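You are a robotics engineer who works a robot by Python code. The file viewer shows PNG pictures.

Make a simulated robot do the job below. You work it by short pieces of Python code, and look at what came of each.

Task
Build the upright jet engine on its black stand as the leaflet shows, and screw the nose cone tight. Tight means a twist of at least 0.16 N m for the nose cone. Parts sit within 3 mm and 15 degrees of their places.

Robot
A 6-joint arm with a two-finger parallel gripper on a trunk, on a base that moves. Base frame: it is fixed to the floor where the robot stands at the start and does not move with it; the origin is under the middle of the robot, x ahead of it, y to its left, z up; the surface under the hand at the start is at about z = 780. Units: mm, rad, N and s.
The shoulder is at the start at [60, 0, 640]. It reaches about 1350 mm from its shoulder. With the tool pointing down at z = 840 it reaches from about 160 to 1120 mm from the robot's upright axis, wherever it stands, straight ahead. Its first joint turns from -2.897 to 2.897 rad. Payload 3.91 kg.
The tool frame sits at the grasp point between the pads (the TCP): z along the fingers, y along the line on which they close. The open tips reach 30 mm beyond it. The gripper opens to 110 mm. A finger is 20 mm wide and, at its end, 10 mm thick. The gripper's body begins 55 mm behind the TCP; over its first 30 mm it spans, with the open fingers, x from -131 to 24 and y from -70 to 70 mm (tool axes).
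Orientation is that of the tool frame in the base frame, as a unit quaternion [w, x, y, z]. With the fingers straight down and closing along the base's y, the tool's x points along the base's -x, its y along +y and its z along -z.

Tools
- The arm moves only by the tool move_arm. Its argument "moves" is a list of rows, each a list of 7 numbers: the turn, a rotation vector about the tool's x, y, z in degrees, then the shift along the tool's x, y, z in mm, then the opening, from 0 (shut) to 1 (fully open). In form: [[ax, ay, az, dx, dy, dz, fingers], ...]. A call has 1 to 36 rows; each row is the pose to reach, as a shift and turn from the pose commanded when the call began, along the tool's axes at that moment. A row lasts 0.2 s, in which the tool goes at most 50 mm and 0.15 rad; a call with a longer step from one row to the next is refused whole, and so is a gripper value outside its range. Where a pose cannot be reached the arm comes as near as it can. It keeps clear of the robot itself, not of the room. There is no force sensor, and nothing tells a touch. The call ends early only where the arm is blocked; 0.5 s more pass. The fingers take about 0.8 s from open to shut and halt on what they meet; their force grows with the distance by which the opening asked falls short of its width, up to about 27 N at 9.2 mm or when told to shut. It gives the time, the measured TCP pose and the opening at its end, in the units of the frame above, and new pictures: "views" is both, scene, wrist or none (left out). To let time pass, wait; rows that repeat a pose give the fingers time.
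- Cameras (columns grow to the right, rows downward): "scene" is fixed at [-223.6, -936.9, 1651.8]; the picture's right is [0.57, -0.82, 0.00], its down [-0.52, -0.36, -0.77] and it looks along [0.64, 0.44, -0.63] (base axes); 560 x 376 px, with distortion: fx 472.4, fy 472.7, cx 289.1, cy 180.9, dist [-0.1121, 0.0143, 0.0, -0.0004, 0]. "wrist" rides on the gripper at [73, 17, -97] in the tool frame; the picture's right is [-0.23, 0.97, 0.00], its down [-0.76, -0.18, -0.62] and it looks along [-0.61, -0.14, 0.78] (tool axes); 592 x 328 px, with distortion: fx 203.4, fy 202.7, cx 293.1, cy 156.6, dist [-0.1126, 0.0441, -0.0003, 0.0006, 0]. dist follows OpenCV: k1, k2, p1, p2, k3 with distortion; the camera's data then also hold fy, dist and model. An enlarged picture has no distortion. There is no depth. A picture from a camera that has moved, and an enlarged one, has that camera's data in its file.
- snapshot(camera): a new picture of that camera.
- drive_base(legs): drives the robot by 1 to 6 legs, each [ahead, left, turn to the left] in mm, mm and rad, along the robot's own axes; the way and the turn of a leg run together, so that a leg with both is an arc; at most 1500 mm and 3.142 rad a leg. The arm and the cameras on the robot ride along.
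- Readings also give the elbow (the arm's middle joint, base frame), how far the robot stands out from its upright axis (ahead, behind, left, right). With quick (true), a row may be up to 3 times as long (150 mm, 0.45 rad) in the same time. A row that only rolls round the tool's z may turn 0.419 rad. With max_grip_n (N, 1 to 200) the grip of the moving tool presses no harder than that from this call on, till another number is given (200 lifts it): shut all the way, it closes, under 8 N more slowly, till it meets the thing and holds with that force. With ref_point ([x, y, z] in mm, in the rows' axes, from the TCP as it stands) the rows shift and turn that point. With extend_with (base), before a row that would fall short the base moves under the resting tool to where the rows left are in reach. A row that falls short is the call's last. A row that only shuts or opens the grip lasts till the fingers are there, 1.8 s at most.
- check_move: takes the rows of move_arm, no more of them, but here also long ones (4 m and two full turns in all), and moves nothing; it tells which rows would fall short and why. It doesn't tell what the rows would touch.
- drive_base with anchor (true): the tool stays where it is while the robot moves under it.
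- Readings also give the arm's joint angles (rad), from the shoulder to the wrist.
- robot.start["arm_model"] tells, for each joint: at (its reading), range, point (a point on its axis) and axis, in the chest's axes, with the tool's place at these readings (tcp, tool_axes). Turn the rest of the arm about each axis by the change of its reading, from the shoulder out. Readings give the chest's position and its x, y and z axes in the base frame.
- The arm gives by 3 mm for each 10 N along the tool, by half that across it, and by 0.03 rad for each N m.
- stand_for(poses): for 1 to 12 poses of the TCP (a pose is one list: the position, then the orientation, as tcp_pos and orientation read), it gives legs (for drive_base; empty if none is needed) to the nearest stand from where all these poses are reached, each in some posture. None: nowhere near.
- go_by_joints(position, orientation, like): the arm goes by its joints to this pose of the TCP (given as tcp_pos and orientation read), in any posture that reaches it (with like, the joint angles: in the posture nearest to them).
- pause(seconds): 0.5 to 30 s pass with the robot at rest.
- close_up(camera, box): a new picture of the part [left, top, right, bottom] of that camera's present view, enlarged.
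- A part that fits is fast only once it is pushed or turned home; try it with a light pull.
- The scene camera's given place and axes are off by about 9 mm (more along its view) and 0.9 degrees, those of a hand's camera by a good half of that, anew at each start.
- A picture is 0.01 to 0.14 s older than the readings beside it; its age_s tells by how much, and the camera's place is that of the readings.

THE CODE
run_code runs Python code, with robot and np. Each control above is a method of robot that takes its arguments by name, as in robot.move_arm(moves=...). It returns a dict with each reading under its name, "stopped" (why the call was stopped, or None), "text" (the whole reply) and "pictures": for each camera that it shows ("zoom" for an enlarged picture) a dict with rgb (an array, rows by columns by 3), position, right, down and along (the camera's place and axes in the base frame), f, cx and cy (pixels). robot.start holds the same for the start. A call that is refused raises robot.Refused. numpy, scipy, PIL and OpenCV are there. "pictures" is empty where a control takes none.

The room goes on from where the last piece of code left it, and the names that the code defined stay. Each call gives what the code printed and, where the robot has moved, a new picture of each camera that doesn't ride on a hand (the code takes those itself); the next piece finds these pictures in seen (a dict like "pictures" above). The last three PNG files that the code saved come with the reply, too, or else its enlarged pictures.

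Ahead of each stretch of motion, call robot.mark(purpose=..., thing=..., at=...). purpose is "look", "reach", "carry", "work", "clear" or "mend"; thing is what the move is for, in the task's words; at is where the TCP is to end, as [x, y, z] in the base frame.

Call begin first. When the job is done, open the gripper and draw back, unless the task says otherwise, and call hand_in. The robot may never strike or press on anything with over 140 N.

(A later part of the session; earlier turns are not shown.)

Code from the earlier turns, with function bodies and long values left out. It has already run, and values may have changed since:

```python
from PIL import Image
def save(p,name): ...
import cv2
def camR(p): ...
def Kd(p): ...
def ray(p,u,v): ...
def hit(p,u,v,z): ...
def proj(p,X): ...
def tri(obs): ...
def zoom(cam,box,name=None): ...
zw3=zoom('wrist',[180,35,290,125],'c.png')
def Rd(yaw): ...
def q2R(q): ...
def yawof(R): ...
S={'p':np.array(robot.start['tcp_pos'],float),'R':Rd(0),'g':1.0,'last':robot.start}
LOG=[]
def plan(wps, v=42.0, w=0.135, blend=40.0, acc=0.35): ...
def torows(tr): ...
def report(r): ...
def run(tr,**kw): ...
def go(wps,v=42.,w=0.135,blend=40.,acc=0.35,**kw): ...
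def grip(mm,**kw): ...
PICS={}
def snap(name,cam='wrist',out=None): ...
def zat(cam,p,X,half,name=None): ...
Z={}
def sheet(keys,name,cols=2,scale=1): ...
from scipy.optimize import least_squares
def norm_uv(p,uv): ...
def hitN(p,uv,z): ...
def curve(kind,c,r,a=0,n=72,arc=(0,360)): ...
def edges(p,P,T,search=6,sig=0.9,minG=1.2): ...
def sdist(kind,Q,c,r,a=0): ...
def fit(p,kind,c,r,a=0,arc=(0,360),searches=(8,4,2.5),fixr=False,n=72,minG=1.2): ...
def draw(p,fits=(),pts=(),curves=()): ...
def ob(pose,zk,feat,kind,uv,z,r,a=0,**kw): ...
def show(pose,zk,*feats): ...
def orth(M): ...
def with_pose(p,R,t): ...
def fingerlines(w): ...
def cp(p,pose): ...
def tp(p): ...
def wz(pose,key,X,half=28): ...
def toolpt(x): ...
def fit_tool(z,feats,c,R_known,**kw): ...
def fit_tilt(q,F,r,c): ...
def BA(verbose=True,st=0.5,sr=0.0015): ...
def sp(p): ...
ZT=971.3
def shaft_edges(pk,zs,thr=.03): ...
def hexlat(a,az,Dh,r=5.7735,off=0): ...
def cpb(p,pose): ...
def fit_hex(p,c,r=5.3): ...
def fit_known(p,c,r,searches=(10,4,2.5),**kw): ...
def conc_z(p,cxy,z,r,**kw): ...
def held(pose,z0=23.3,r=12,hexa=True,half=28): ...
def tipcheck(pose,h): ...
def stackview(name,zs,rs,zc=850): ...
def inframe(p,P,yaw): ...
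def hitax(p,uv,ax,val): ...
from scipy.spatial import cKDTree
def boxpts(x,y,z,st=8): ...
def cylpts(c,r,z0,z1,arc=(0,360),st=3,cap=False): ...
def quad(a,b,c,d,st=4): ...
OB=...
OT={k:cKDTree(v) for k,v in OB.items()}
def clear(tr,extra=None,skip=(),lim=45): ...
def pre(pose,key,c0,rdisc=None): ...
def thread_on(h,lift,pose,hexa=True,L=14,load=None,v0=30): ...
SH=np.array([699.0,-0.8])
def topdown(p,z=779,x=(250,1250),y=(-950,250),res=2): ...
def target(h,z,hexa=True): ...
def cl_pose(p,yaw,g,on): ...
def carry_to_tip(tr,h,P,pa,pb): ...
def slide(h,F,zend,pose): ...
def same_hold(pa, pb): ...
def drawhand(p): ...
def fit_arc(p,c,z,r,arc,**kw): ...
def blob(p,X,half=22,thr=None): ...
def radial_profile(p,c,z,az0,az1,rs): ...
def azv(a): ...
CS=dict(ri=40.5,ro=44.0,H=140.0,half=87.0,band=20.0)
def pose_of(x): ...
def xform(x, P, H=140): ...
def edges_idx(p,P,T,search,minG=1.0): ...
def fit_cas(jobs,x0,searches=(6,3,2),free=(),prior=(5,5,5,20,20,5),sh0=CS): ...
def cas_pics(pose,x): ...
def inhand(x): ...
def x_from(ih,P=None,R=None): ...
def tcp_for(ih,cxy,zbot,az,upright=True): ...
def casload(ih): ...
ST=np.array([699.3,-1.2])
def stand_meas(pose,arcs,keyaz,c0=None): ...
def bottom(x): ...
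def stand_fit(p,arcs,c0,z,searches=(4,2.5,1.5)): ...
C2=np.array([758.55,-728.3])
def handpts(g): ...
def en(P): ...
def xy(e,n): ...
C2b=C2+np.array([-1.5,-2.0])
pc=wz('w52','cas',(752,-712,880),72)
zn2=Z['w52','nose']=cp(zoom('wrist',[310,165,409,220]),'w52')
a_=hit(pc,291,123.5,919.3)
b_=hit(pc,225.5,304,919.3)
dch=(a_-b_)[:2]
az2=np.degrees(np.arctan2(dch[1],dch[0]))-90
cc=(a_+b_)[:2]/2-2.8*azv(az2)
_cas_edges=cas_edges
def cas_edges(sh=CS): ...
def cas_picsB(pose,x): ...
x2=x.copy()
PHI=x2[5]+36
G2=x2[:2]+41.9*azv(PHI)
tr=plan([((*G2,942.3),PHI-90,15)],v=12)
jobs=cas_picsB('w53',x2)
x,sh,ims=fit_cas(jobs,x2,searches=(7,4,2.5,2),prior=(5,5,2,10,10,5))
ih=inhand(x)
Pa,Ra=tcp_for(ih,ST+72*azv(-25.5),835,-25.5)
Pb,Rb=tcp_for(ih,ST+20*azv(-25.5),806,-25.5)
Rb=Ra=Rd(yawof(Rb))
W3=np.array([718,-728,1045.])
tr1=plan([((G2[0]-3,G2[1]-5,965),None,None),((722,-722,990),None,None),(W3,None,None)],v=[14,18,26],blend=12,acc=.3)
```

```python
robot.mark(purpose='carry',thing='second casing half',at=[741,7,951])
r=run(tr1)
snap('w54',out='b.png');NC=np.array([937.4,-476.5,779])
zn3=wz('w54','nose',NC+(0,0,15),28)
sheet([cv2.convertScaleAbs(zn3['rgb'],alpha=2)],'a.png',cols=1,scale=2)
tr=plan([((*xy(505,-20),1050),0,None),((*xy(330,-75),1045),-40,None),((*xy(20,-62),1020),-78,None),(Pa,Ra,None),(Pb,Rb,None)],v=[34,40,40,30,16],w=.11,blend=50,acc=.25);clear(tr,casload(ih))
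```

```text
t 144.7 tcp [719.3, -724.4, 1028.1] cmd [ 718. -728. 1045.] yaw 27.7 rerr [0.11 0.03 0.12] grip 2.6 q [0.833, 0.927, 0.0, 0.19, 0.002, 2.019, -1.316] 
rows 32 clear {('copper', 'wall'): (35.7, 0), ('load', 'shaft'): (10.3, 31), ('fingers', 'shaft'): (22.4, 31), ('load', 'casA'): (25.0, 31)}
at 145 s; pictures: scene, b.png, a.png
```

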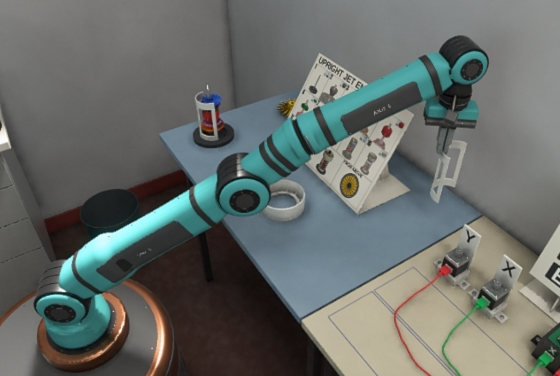

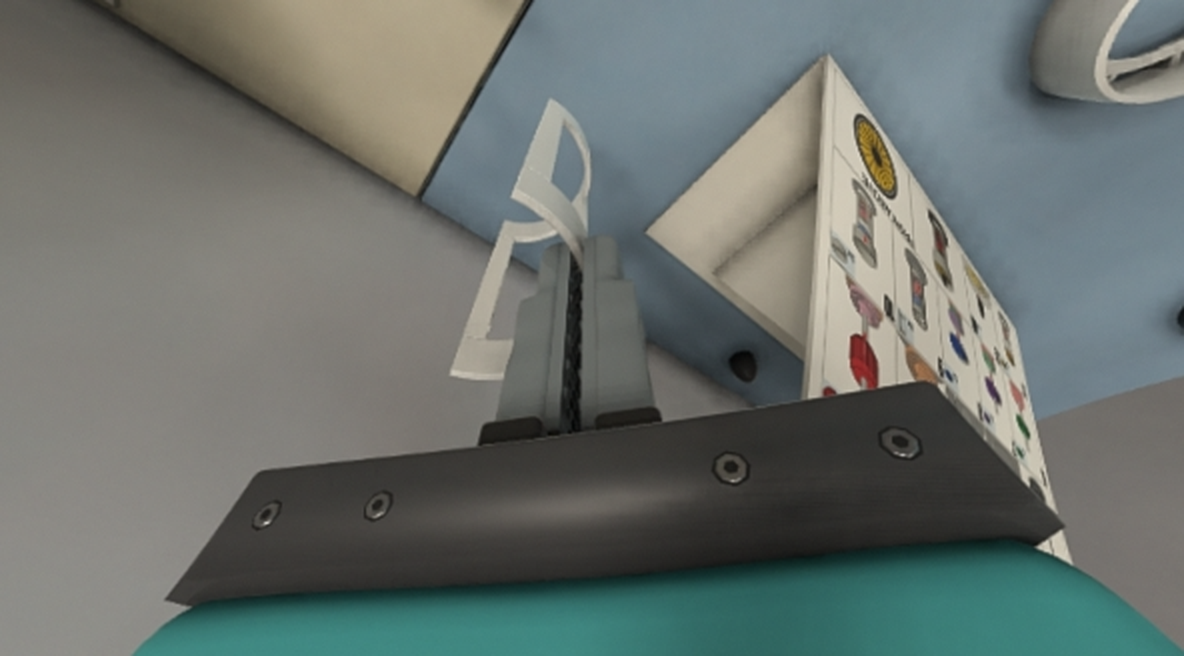

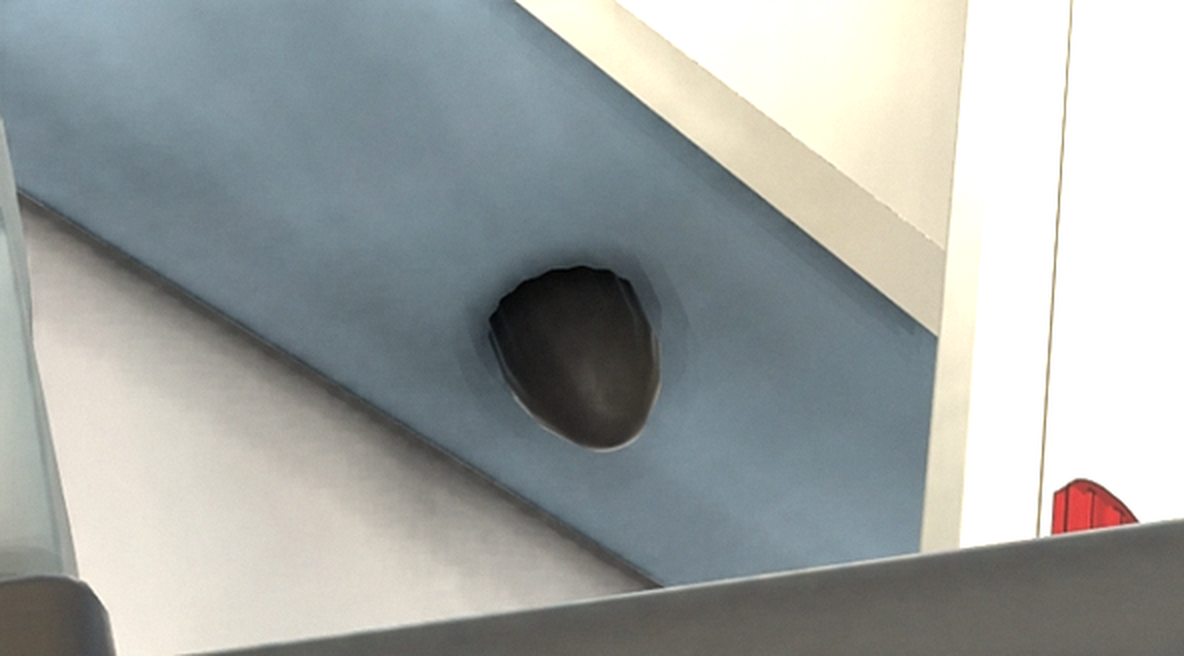

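```python
print(S['last']['text']);print({k:v for k,v in S['last'].items() if k not in('pictures','text')})
print(PICS['w54']['position'])
for dz in (0,5,10,20): print(dz,robot.check_move(moves=[[0,0,0,0,0,dz,0]])['text'])
print([ (np.round(p,1)) for p,R,g in tr1])
```

```text
t: 144.7
tcp_pos: [719.3, -724.4, 1028.1]
orientation: [0.0, -0.239, 0.971, 0.001]
grip_width: 2.6
joint angles: [0.833, 0.927, 0.0, 0.19, 0.002, 2.019, -1.316]
elbow: [397.6, -368.6, 959.8]
out of reach, approached as far as the arm can: row 8 (row 8: joint 5 at its end (1 is at the shoulder); short by 6.0 mm and 0.0 rad)
joints allow a turn about the tool's z of: [3.665, -1.047]
robot x, y, heading: [0.1, 2.1, -0.005]
stands out: [855.0, 305.0, 305.0, 795.0]
chest position: [62.6, -2.0, 639.5]
chest axes: [[1.0, 0.0, -0.0048], [0.0, 1.0, 0.0042], [0.0048, -0.0042, 1.0]]
{'stopped': None, 't': 144.7, 'tcp_pos': [719.3, -724.4, 1028.1], 'orientation': [0.0, -0.239, 0.971, 0.001], 'grip_width': 2.6, 'joint angles': [0.833, 0.927, 0.0, 0.19, 0.002, 2.019, -1.316], 'elbow': [397.6, -368.6, 959.8], 'out of reach, approached as far as the arm can': 'row 8 (row 8: joint 5 at its end (1 is at the shoulder); short by 6.0 mm and 0.0 rad)', "joints allow a turn about the tool's z of": [3.665, -1.047], 'robot x, y, heading': [0.1, 2.1, -0.005], 'stands out': [855.0, 305.0, 305.0, 795.0], 'chest position': [62.6, -2.0, 639.5], 'chest axes': [[1.0, 0.0, -0.0048], [0.0, 1.0, 0.0042], [0.0048, -0.0042, 1.0]]}
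[ 647.9 -743.5 1126.3]
0 every row is in reach
5 every row is in reach
10 every row is in reach
20 every row is in reach
[array([ 739.6, -691.1,  944. ]), array([ 738.9, -692.2,  949.2]), array([ 737.7, -694.3,  957.8]), array([ 734.1, -700.6,  969.3]), array([ 727.9, -711.6,  980.1]), array([ 722.4, -721.2,  993.2]), array([ 720.2, -724.8, 1015.4]), array([ 719. , -726.6, 1031.8]), array([ 718.2, -727.6, 1041.7]), array([ 718., -728., 1045.])]
at 145 s; pictures: scene
```

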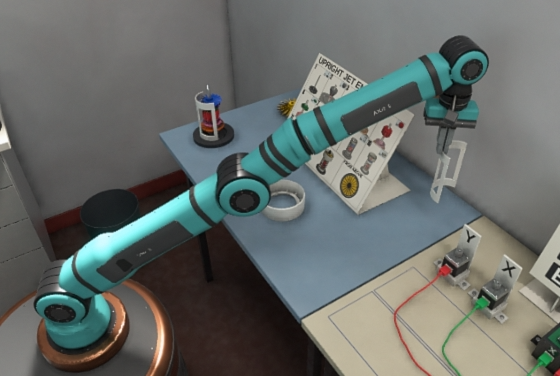

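```python
OFF=np.mean([np.array(r['tcp_pos'])-p for p,R,r in LOG[:-1]],0);print('offset',OFF)
S['p']=np.array([719.8,-724.5,1028.7])-OFF;PICS['w54']['cmd']=(S['p'].copy(),S['R']);Z['w54','nose']=cp(Z['w54','nose'],'w54')
def run(tr,**kw):
    for i in range(0,len(tr),36):
        part=tr[i:i+36]
        r=robot.move_arm(moves=torows(part),**kw)
        S['p'],S['R'],S['g']=part[-1][0].copy(),part[-1][1],part[-1][2];S['last']=r
        short=[k for k in r if 'reach' in k]
        if r['stopped'] or short:
            S['p']=np.array(r['tcp_pos'])-OFF;S['R']=q2R(r['orientation']);report(r);print('!!!!',r['text']);r['stopped']=r['stopped'] or 'short';break
        LOG.append((S['p'].copy(),S['R'],{k:v for k,v in r.items() if k!='pictures'}));report(r)
    return r
tr=plan([((*xy(505,-20),1035),0,None),((*xy(330,-75),1035),-40,None),((*xy(20,-62),1020),-78,None),(Pa,Ra,None),(Pb,Rb,None)],v=[34,40,40,30,16],w=.11,blend=50,acc=.25);clear(tr,casload(ih))
chk=robot.check_move(moves=torows(tr))['text'];print(chk)
if 'every row' in chk:
    r=run(tr)
    snap('w55',out='b.png');x0=x_from(ih);print(x0);jobs=cas_picsB('w55',x0)
    x,sh,ims=fit_cas(jobs,x0,searches=(7,4,2.5,2))
    sheet(ims,'a.png',cols=1,scale=1.5)
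```

```text
offset [0.3  1.13 1.88]
rows 32 clear {('copper', 'leaflet'): (33.0, 3), ('copper', 'wall'): (35.3, 0), ('load', 'fancase'): (43.1, 15), ('load', 'shaft'): (10.3, 31), ('fingers', 'shaft'): (22.4, 31), ('load', 'casA'): (25.0, 31)}
every row is in reach
t 152.2 tcp [758.8, 1.0, 969.0] cmd [758.64  -1.95 968.89] yaw -77.7 rerr [-0.39 -0.12  0.36] grip 2.6 q [-0.002, 0.171, 0.0, 1.557, -0.005, 1.41, 1.36] 
[717.29  -9.8  946.1    0.64   2.66 -25.5 ]
pose [717.29  -9.7  946.26   2.99  -1.93 -25.66] {} bottom [717.56  -9.28 806.26]
   [('Bto', 4, 16, 1.18), ('Bti', 16, 16, 0.02), ('te', 2, 4, -0.85), ('vo', 18, 18, -0.07), ('Buo', 8, 8, -0.51), ('Bbo', 20, 20, 0.06), ('Bli', 14, 14, 0.0), ('vo', 39, 39, -0.03), ('Bfi', 26, 35, 0.01), ('Bbi', 9, 15, -0.15), ('Blo', 9, 12, 0.28)]
at 152 s; pictures: scene, b.png, a.png
```

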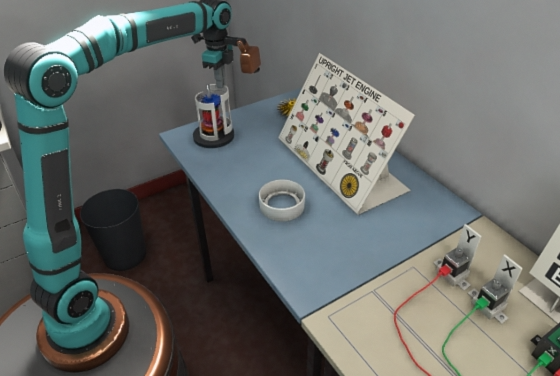

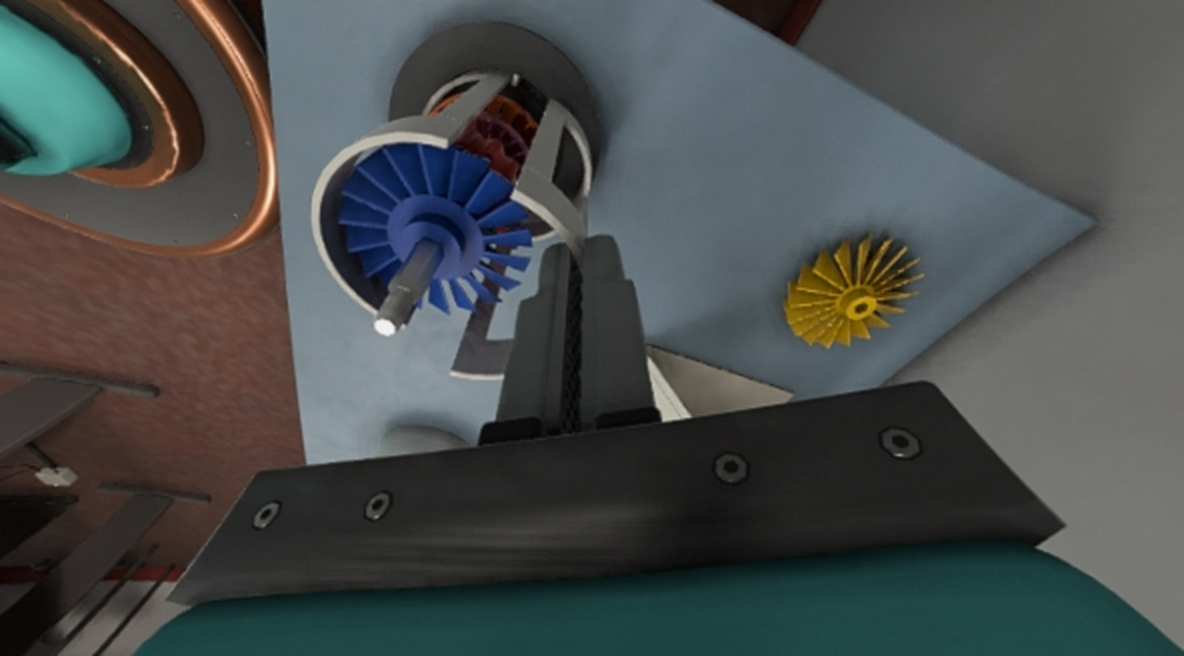

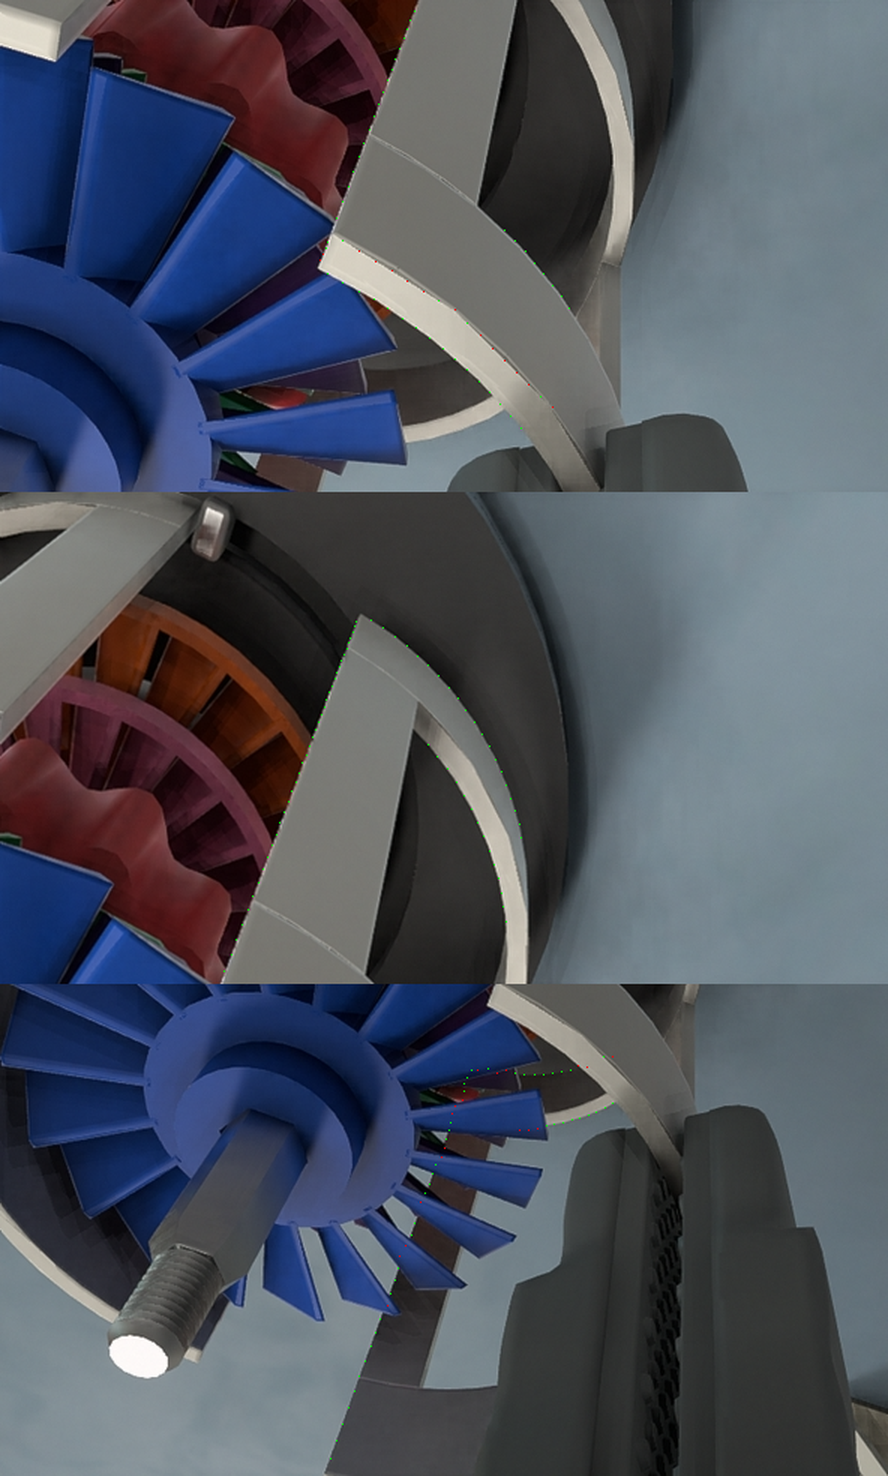

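```python
cs,im=stand_meas('w55',[(44.65,(35,58)),(67.95,(-5,25)),(67.95,(110,165))],64.5)
p=Z['w55','stand'];c2,im2=stand_fit(p,[(44.65,(35,58)),(67.95,(-8,22)),(67.95,(105,160))],cs,cs[2])
ph=wz('w55','tip',(*SH,950),34)
ct,Ft=fit_known(ph,(*SH,ZT),2.95,minG=.6);print('tip',ct,Ft['N'])
cb,Fb=fit_known(ph,(*SH,927.1),12,searches=(8,4,2.5),minG=.6);print('hub',cb,Fb['N'])
print('tip at 178.2 over stand',fit(ph,'c',(ct[0],ct[1],cs[2]+178.2),2.95,searches=(4,2.5))['c'])
s55=snap('s55','scene');zs=sp(zat('scene',sp(s55),(700,-10,860),36))
sheet([im,draw(ph,[Ft,Fb]),draw(zs,curves=[xform(x,cas_edges()[k][0]) for k in('s_bo','s_to')])],'a.png',cols=1,scale=1.6)
```

```text
stand [700.33   0.26 795.4 ] inl 130 147 key radial 42.7..44.9 tang -1.24..1.17
stand [700.32   0.26] [(44.65, 40, -0.02), (67.95, 40, 0.08), (67.95, 34, -0.01)]
tip [700.64  -0.59 973.73] 72
hub [699.91  -0.95 928.69] 51
tip at 178.2 over stand [700.55  -0.7  973.6 ]
at 152 s; pictures: a.png
```

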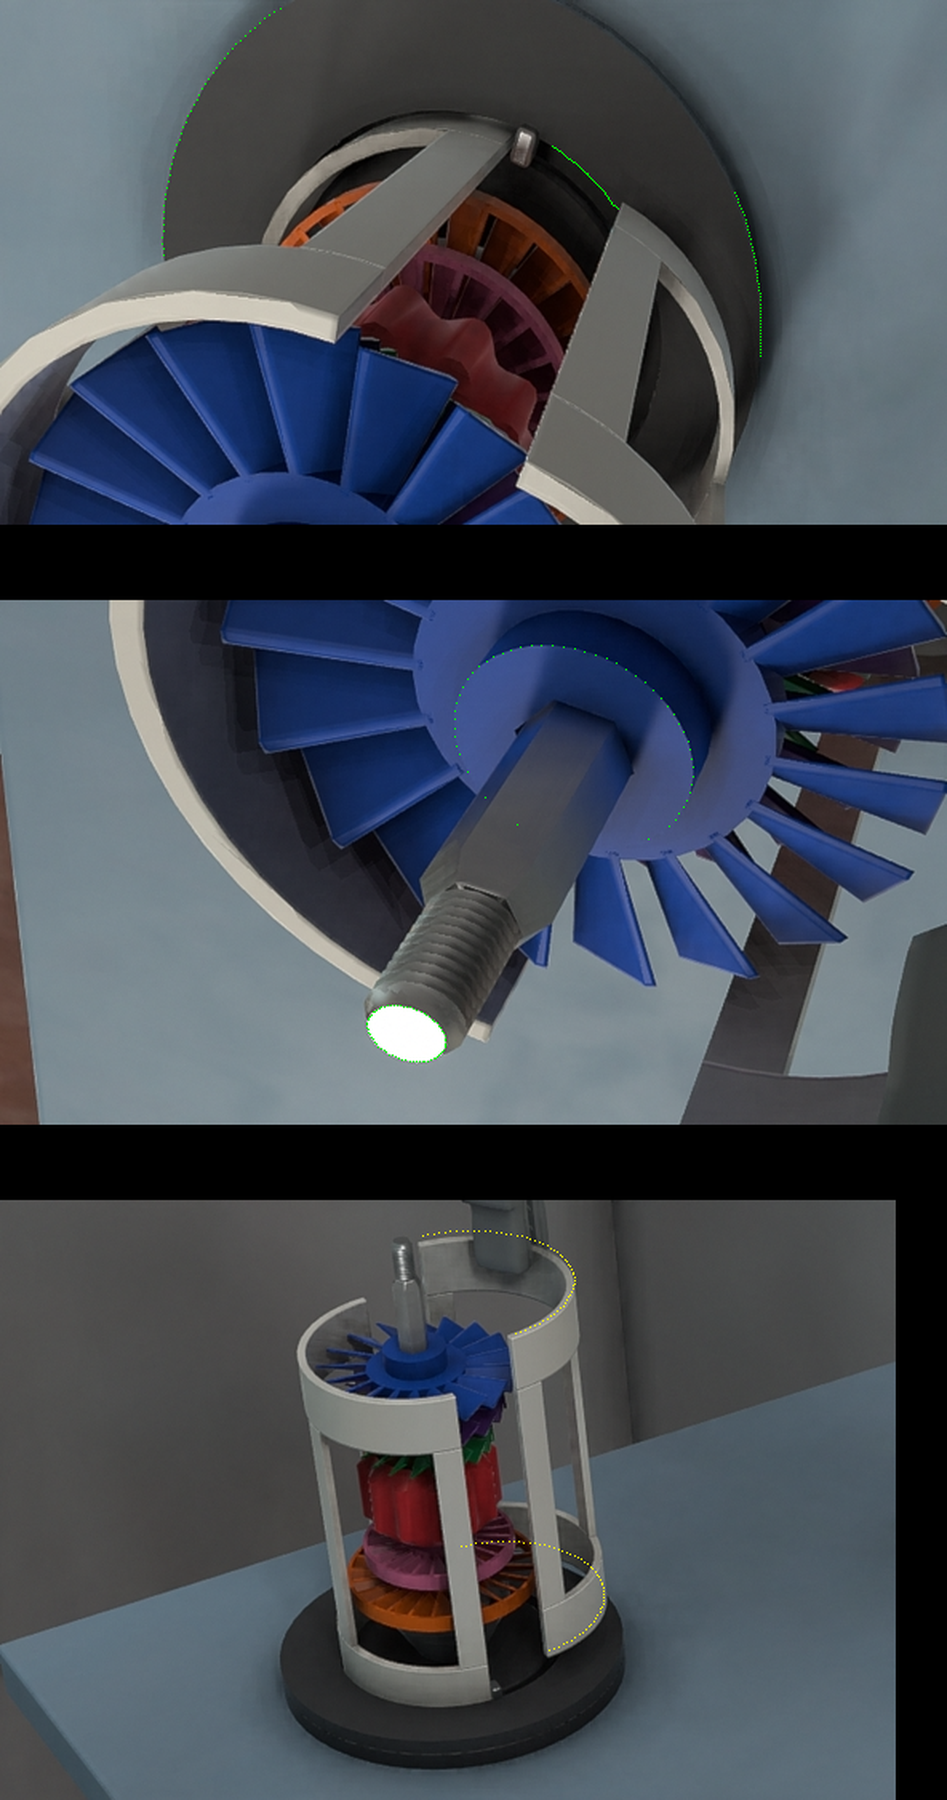

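```python
cs[2]=795.2;d=cs-bottom(x);P=S['p']+(d[0],d[1],d[2]+5);ih=inhand(x);print(d)
r=go([(P+(0,0,3)-np.r_[d[:2]*.15,0],None,None),(P,None,None)],v=[7,3.5],blend=3)
snap('w56');x0=x_from(ih);jobs=cas_picsB('w56',x0);jobs[2][1][:]=['Bfi']
x,sh,ims=fit_cas(jobs,x0,searches=(4,2.5,2),prior=(2,2,.3,3,3,1))
p=wz('w56','stand',(*(cs[:2]+18*azv(64.5)),795),46)
c2,im=stand_fit(p,[(67.95,(-25,22)),(67.95,(105,165))],cs,795.2)
c3,im3=stand_fit(Z['w56','cbot'],[(44.65,(5,58)),(44.65,(75,115))],c2,795.2,searches=(1.5,1.2))
off=c2-bottom(x)[:2];print('off',off,'radial',off@azv(-25.5),'tang',off@azv(64.5))
pk=wz('w56','key',(*(cs[:2]+43*azv(64.5)),798),28)
s56=snap('s56','scene');zs=sp(zat('scene',sp(s56),(690,-10,825),31))
sheet([ims[1],im,cv2.resize(pk['rgb'][90:240,160:430],None,fx=2.2,fy=2.2,interpolation=cv2.INTER_CUBIC),cv2.resize(zs['rgb'][170:320,200:450],None,fx=2.2,fy=2.2,interpolation=cv2.INTER_CUBIC)],'a.png',cols=2,scale=1.3)
```

```text
[-17.24   9.54 -11.06]
t 153.9 tcp [740.9, 9.2, 963.1] cmd [741.41   7.59 962.83] yaw -77.7 rerr [-0.39 -0.12  0.36] grip 2.6 q [-0.016, 0.143, 0.0, 1.602, -0.005, 1.393, 1.372] 
pose [700.31   0.74 942.31   0.03  -0.18 -25.96] {} bottom [700.34   0.75 802.31]
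   [('Bto', 3, 16, 1.67), ('Bti', 16, 16, -0.17), ('te', 4, 4, -0.44), ('vo', 18, 18, 0.03), ('Buo', 8, 8, -0.01), ('Bbo', 20, 20, -0.01), ('Bli', 14, 14, 0.02), ('vo', 39, 39, -0.02), ('Bfi', 16, 24, -0.11)]
stand [699.7    0.63] [(67.95, 40, -0.07), (67.95, 40, -0.05)]
stand [699.86   0.76] [(44.65, 34, -0.01), (44.65, 40, -0.0)]
off [-0.64 -0.12] radial -0.5236435150725164 tang -0.37936035389777667
at 154 s; pictures: scene, a.png
```

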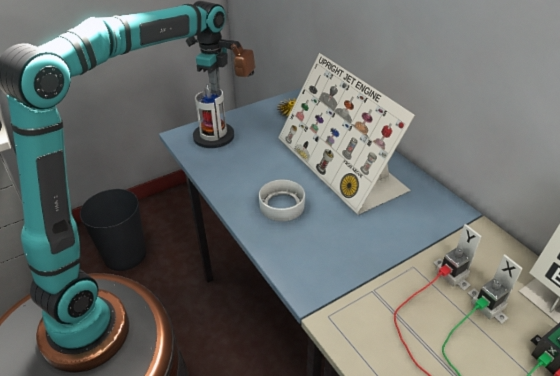

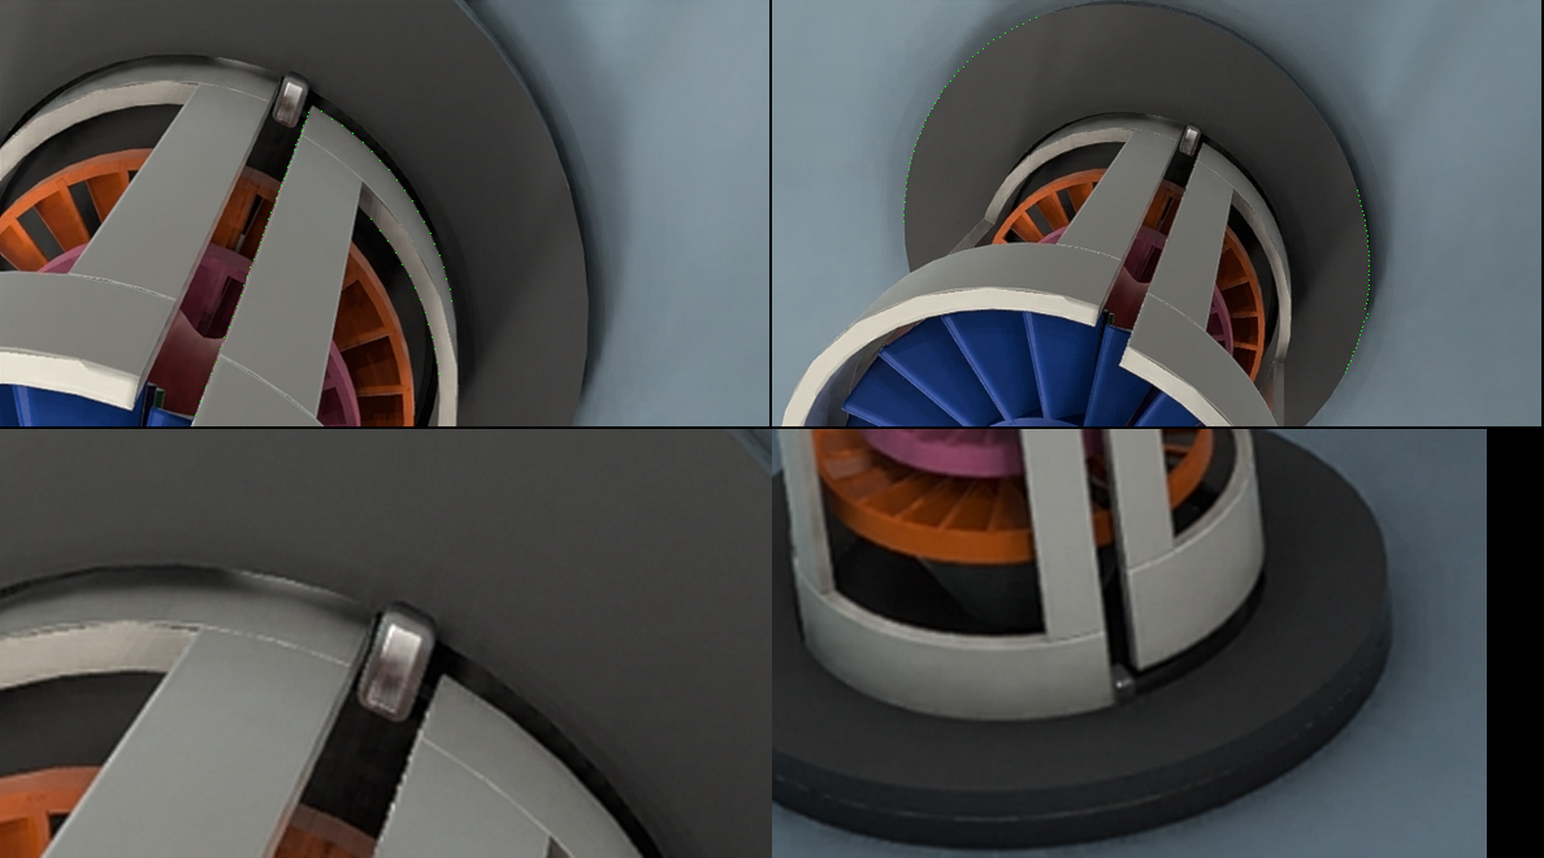

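```python
P=S['p']+np.r_[-.4*azv(-25.5)-.15*azv(64.5),0]
r=go([((P[0],P[1],961.8),yawof(S['R'])+.2,None),((P[0],P[1],951.0),None,None)],v=[1.5,3.5],blend=.5)
snap('w57');x0=x_from(ih);print('expected',x0);jobs=cas_picsB('w57',x0);jobs[2][1][:]=['Bfi'];jobs[1][1].remove('Bbo')
x,sh,ims=fit_cas(jobs,x0,searches=(6,3,2),prior=(2,2,2,5,5,1))
s57=snap('s57','scene');zs=sp(zat('scene',sp(s57),(690,-10,860),36))
sheet([ims[0],ims[1],zs['rgb']],'a.png',cols=1,scale=1.6)
```

```text
t 155.4 tcp [739.8, 9.1, 951.3] cmd [740.98   7.63 951.  ] yaw -77.7 rerr [-0.39 -0.12  0.16] grip 2.6 q [-0.016, 0.143, 0.0, 1.621, -0.005, 1.374, 1.372] 
expected [699.66  -0.27 928.37   3.    -1.92 -25.46]
pose [699.5   -1.88 925.22   7.26  -3.59 -24.77] {} bottom [700.01  -0.87 785.22]
   [('Bto', 6, 16, 0.71), ('Bti', 16, 16, 0.0), ('te', 4, 4, -0.16), ('vo', 19, 19, 0.12), ('Buo', 0, 8, -1.39), ('Bli', 14, 14, 0.1), ('vo', 37, 39, 0.0), ('Bfi', 16, 22, -0.01)]
at 155 s; pictures: scene, a.png
```

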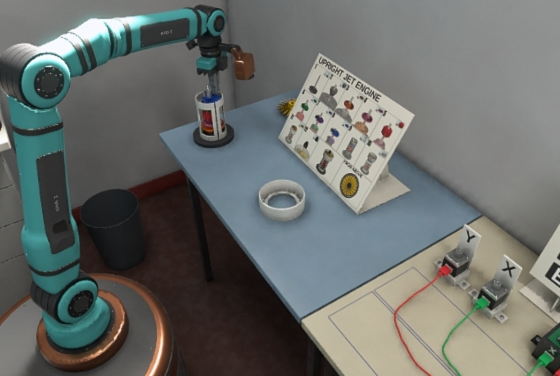

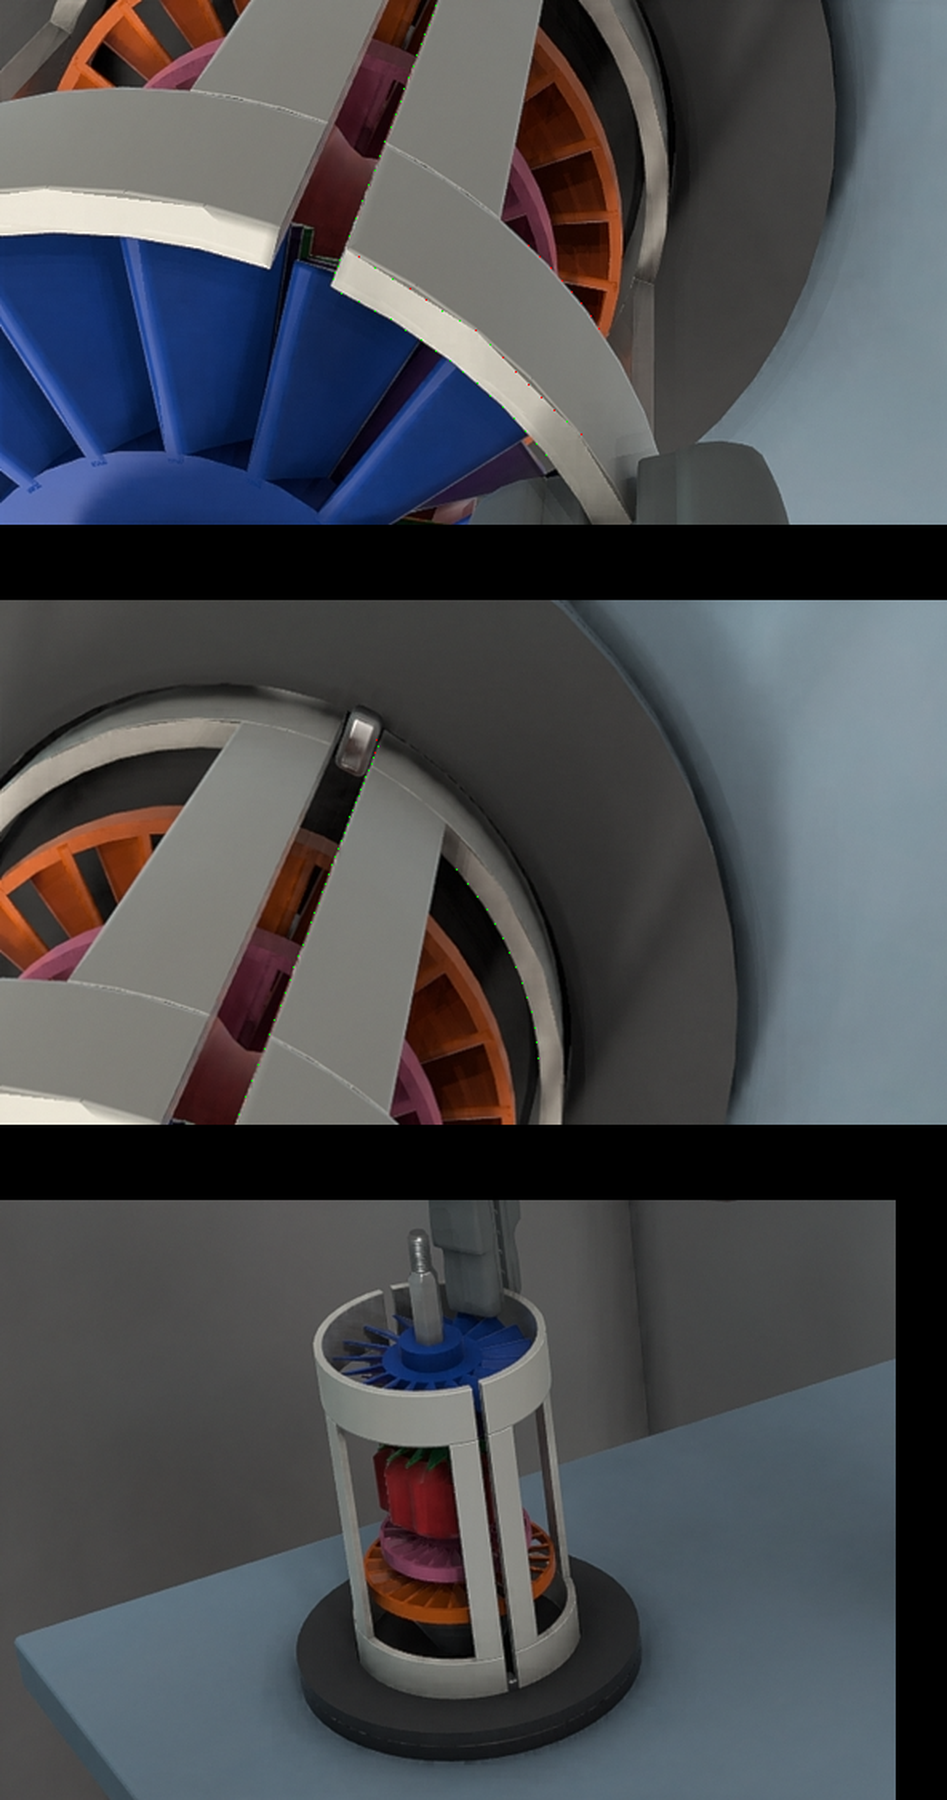

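```python
robot.mark(purpose='clear',thing='second casing half',at=[741,8,1000])
r=grip(14)
S['p']=S['p']+np.array([-.8,.3,-1.9])
zf=sp(zoom('scene',[236,169,329,231]))
s58=snap('s58','scene');zs=sp(zat('scene',sp(s58),(700,-1,900),31))
Ft=fit(zs,'c',(699.4,-1.5,927.1),44,searches=(3,2,1.5));print('casing top',Ft['c'],Ft['r'],Ft['N'],Ft['rms'])
pw=cpb(zw3,'w0')
for z in (820,824,828):
    F1=fit(zf,'c',hit(zf,277,155,z),63,searches=(10,4,2));F2=fit(pw,'c',hit(pw,290,181,z),63,searches=(12,5,2));print(z,F1['c'],F1['r'],F1['N'],F2['c'],F2['r'],F2['N'])
sheet([draw(zf,[F1]),draw(pw,[F2]),draw(zs,[Ft])],'a.png',cols=1,scale=1.8)
```

```text
t 156.0 tcp [740.4, 7.5, 950.7] cmd [740.98   7.63 951.  ] yaw -77.7 rerr [-0.32 -0.03  0.16] grip 13.6 q [-0.014, 0.145, 0.0, 1.623, -0.005, 1.372, 1.372] 
casing top [699.67  -1.85 927.1 ] 44.13925905458648 46 0.4260788703235802
820 [ 549.06 -380.06  820.  ] 61.53410689658059 72 [ 546.42 -380.38  820.  ] 63.420043341381444 35
824 [ 545.31 -382.74  824.  ] 61.237513019082236 72 [ 544.82 -377.02  824.  ] 63.91005816596528 32
828 [ 541.56 -385.42  828.  ] 60.94065228971649 72 [ 542.69 -375.77  828.  ] 63.879486788536454 30
at 156 s; pictures: scene
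```

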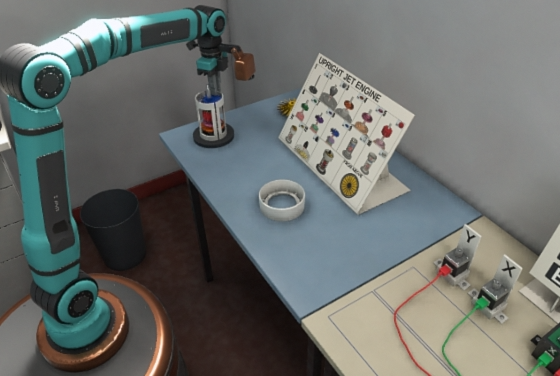

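```python
def circ3(p,uvs,z):
    Q=hitN(p,np.array(uvs,float),z);return least_squares(lambda x:np.linalg.norm(Q[:,:2]-x[:2],axis=1)-x[2],[*Q[:,:2].mean(0),50]).x
res=[]
for lab,uw,us,zz in [('top out',[(164,150),(255,57),(410,235),(330,305),(200,262),(372,110)],[(140,170),(277,66),(415,157),(277,246)],(818,822,826)),
                ('ring in',[(232,150),(300,93),(381,175),(320,243)],[(195,205),(277,152),(365,205)],(785,790,795)),('ring out',[(215,150),(290,76),(398,180),(325,259)],[(178,205),(277,137),(385,205)],(785,790,795))]:
    for z in zz:
        v=circ3(pw,uw,z);F=fit(pw,'c',(*v[:2],z),v[2],searches=(4,2.5,1.5));print(lab,z,'wrist',F['c'],'%.2f'%F['r'],F['N'])
    res.append(F)
for z in (818,822,826):
    F=fit(zf,'c',(549.06-(z-820)*.9375,-380.06-(z-820)*.67,z),61.5,searches=(3,2));print('scene',F['c'],F['r'],F['N'])
a=Image.fromarray(draw(pw,res)[30:320,140:450]).resize((1085,1015),Image.LANCZOS);a.save('a.png')
Image.fromarray(draw(zf,[F])[50:335,120:440]).resize((1120,998),Image.LANCZOS).save('b.png')
```

```text
top out 818 wrist [ 550.28 -382.96  818.  ] 60.31 49
top out 822 wrist [ 549.18 -381.42  822.  ] 59.60 49
top out 826 wrist [ 548.08 -379.87  826.  ] 58.90 49
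ring in 785 wrist [ 549.07 -381.75  785.  ] 39.87 71
ring in 790 wrist [ 547.84 -380.01  790.  ] 39.34 71
ring in 795 wrist [ 546.6  -378.26  795.  ] 38.80 71
ring out 785 wrist [ 549.46 -382.38  785.  ] 48.54 71
ring out 790 wrist [ 548.22 -380.63  790.  ] 47.89 71
ring out 795 wrist [ 546.98 -378.88  795.  ] 47.24 71
scene [ 550.93 -378.73  818.  ] 61.68278051161432 72
scene [ 547.18 -381.4   822.  ] 61.3859370313414 72
scene [ 543.43 -384.08  826.  ] 61.08880538442991 72
at 156 s; pictures: a.png, b.png
```

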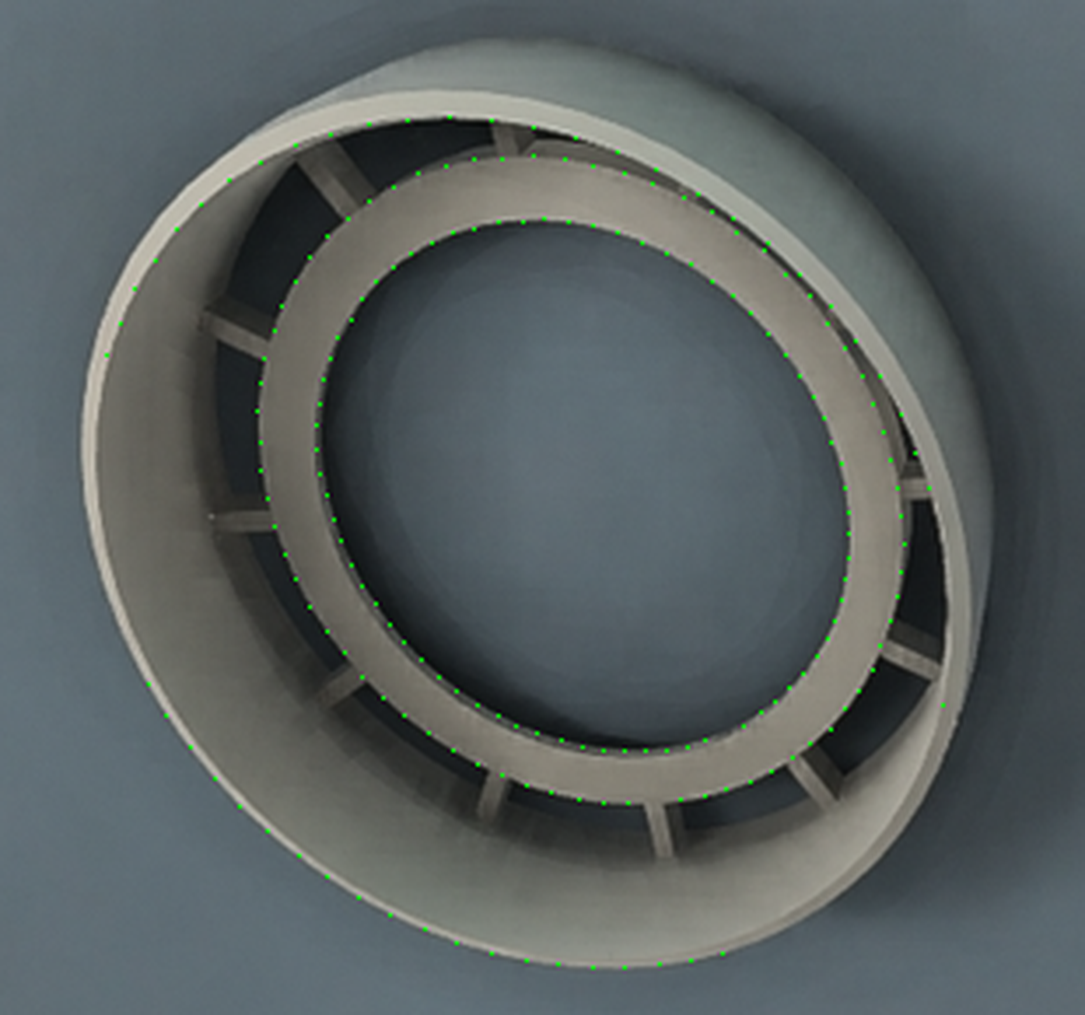

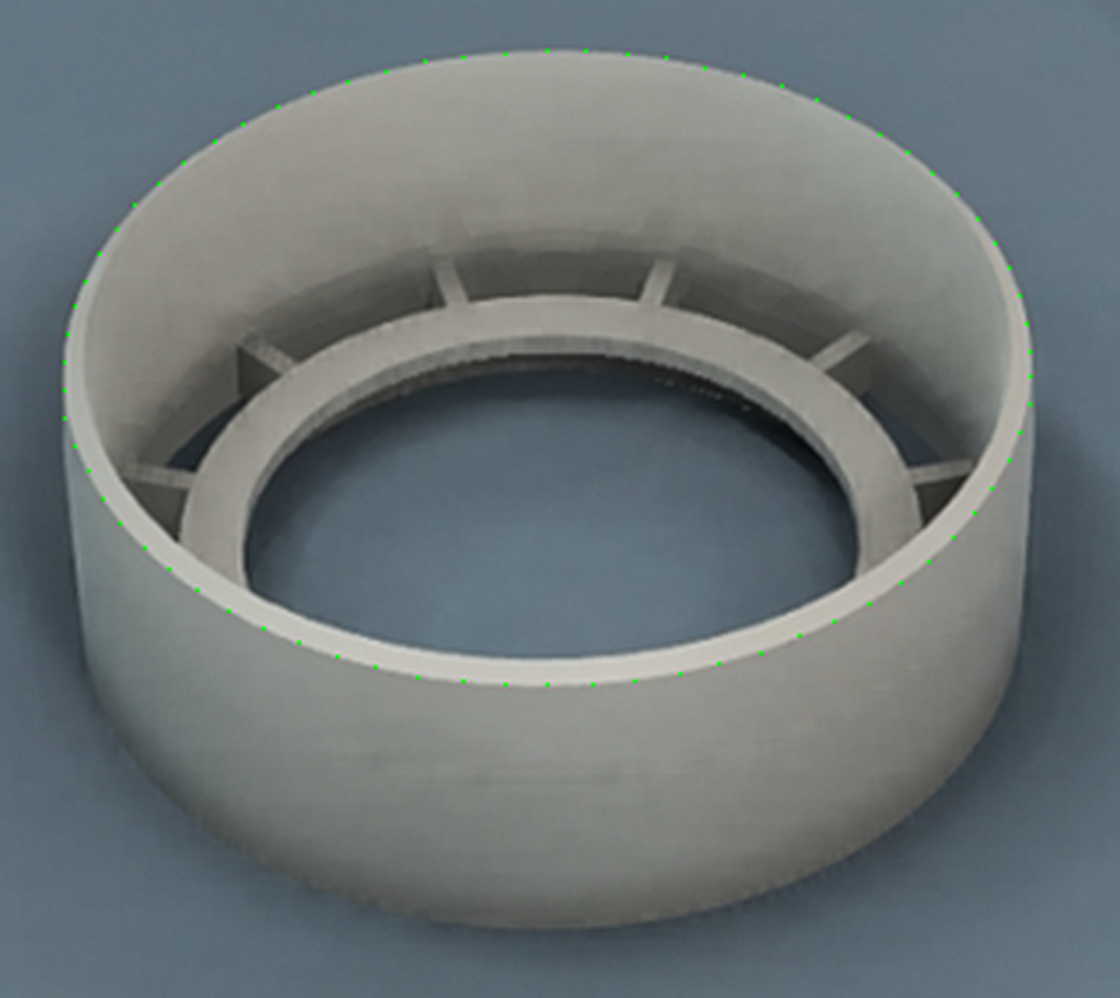

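```python
OB['casA']=cylpts(ST,44,787,927);OT['casA']=cKDTree(OB['casA'])
FC=np.array([548,-381.]);OB['fancase']=cylpts(FC,60.5,779,821);OT['fancase']=cKDTree(OB['fancase'])
G3=FC+59.7*azv(60)
tr=plan([((742,6,1035),-75,14),((G3[0]+12,G3[1]+25,965),-30,24),((*G3,868),-30,24)],v=[30,42,30],blend=28);clear(tr)
robot.mark(purpose='reach',thing='fan case',at=[G3[0],G3[1]+1,833])
r=run(tr)
snap('w59',out='b.png');p=wz('w59','fc',(*FC,805),75)
fs=[fit(p,'c',(*FC,z),rr,searches=(6,3,2)) for z,rr in[(821,61.5),(821,58.8),(789,39.5),(789,48)]]
for F in fs: print(F['c'],F['r'],F['N'])
sheet([draw(p,fs)],'a.png',cols=1,scale=2)
```

```text
rows 17 clear {('rail', 'shaft'): (32.5, 0), ('box', 'shaft'): (43.1, 0), ('fingers', 'shaft'): (1.9, 0), ('fingers', 'casA'): (5.0, 0), ('fingers', 'fancase'): (20.4, 16)}
t 160.2 tcp [577.7, -330.0, 870.5] cmd [ 577.85 -329.3   868.  ] yaw -30.0 rerr [ 0.    0.   -0.02] grip 23.7 q [0.567, 0.063, 0.0, 1.873, 0.0, 1.204, -0.044] 
[ 548.54 -380.18  821.  ] 59.605573146136585 46
[ 548.54 -380.18  821.  ] 59.60238370836163 48
[ 547.75 -377.97  789.  ] 38.90792088036326 54
[ 548.17 -379.26  789.  ] 48.10953994434009 58
at 160 s; pictures: scene, b.png, a.png
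```

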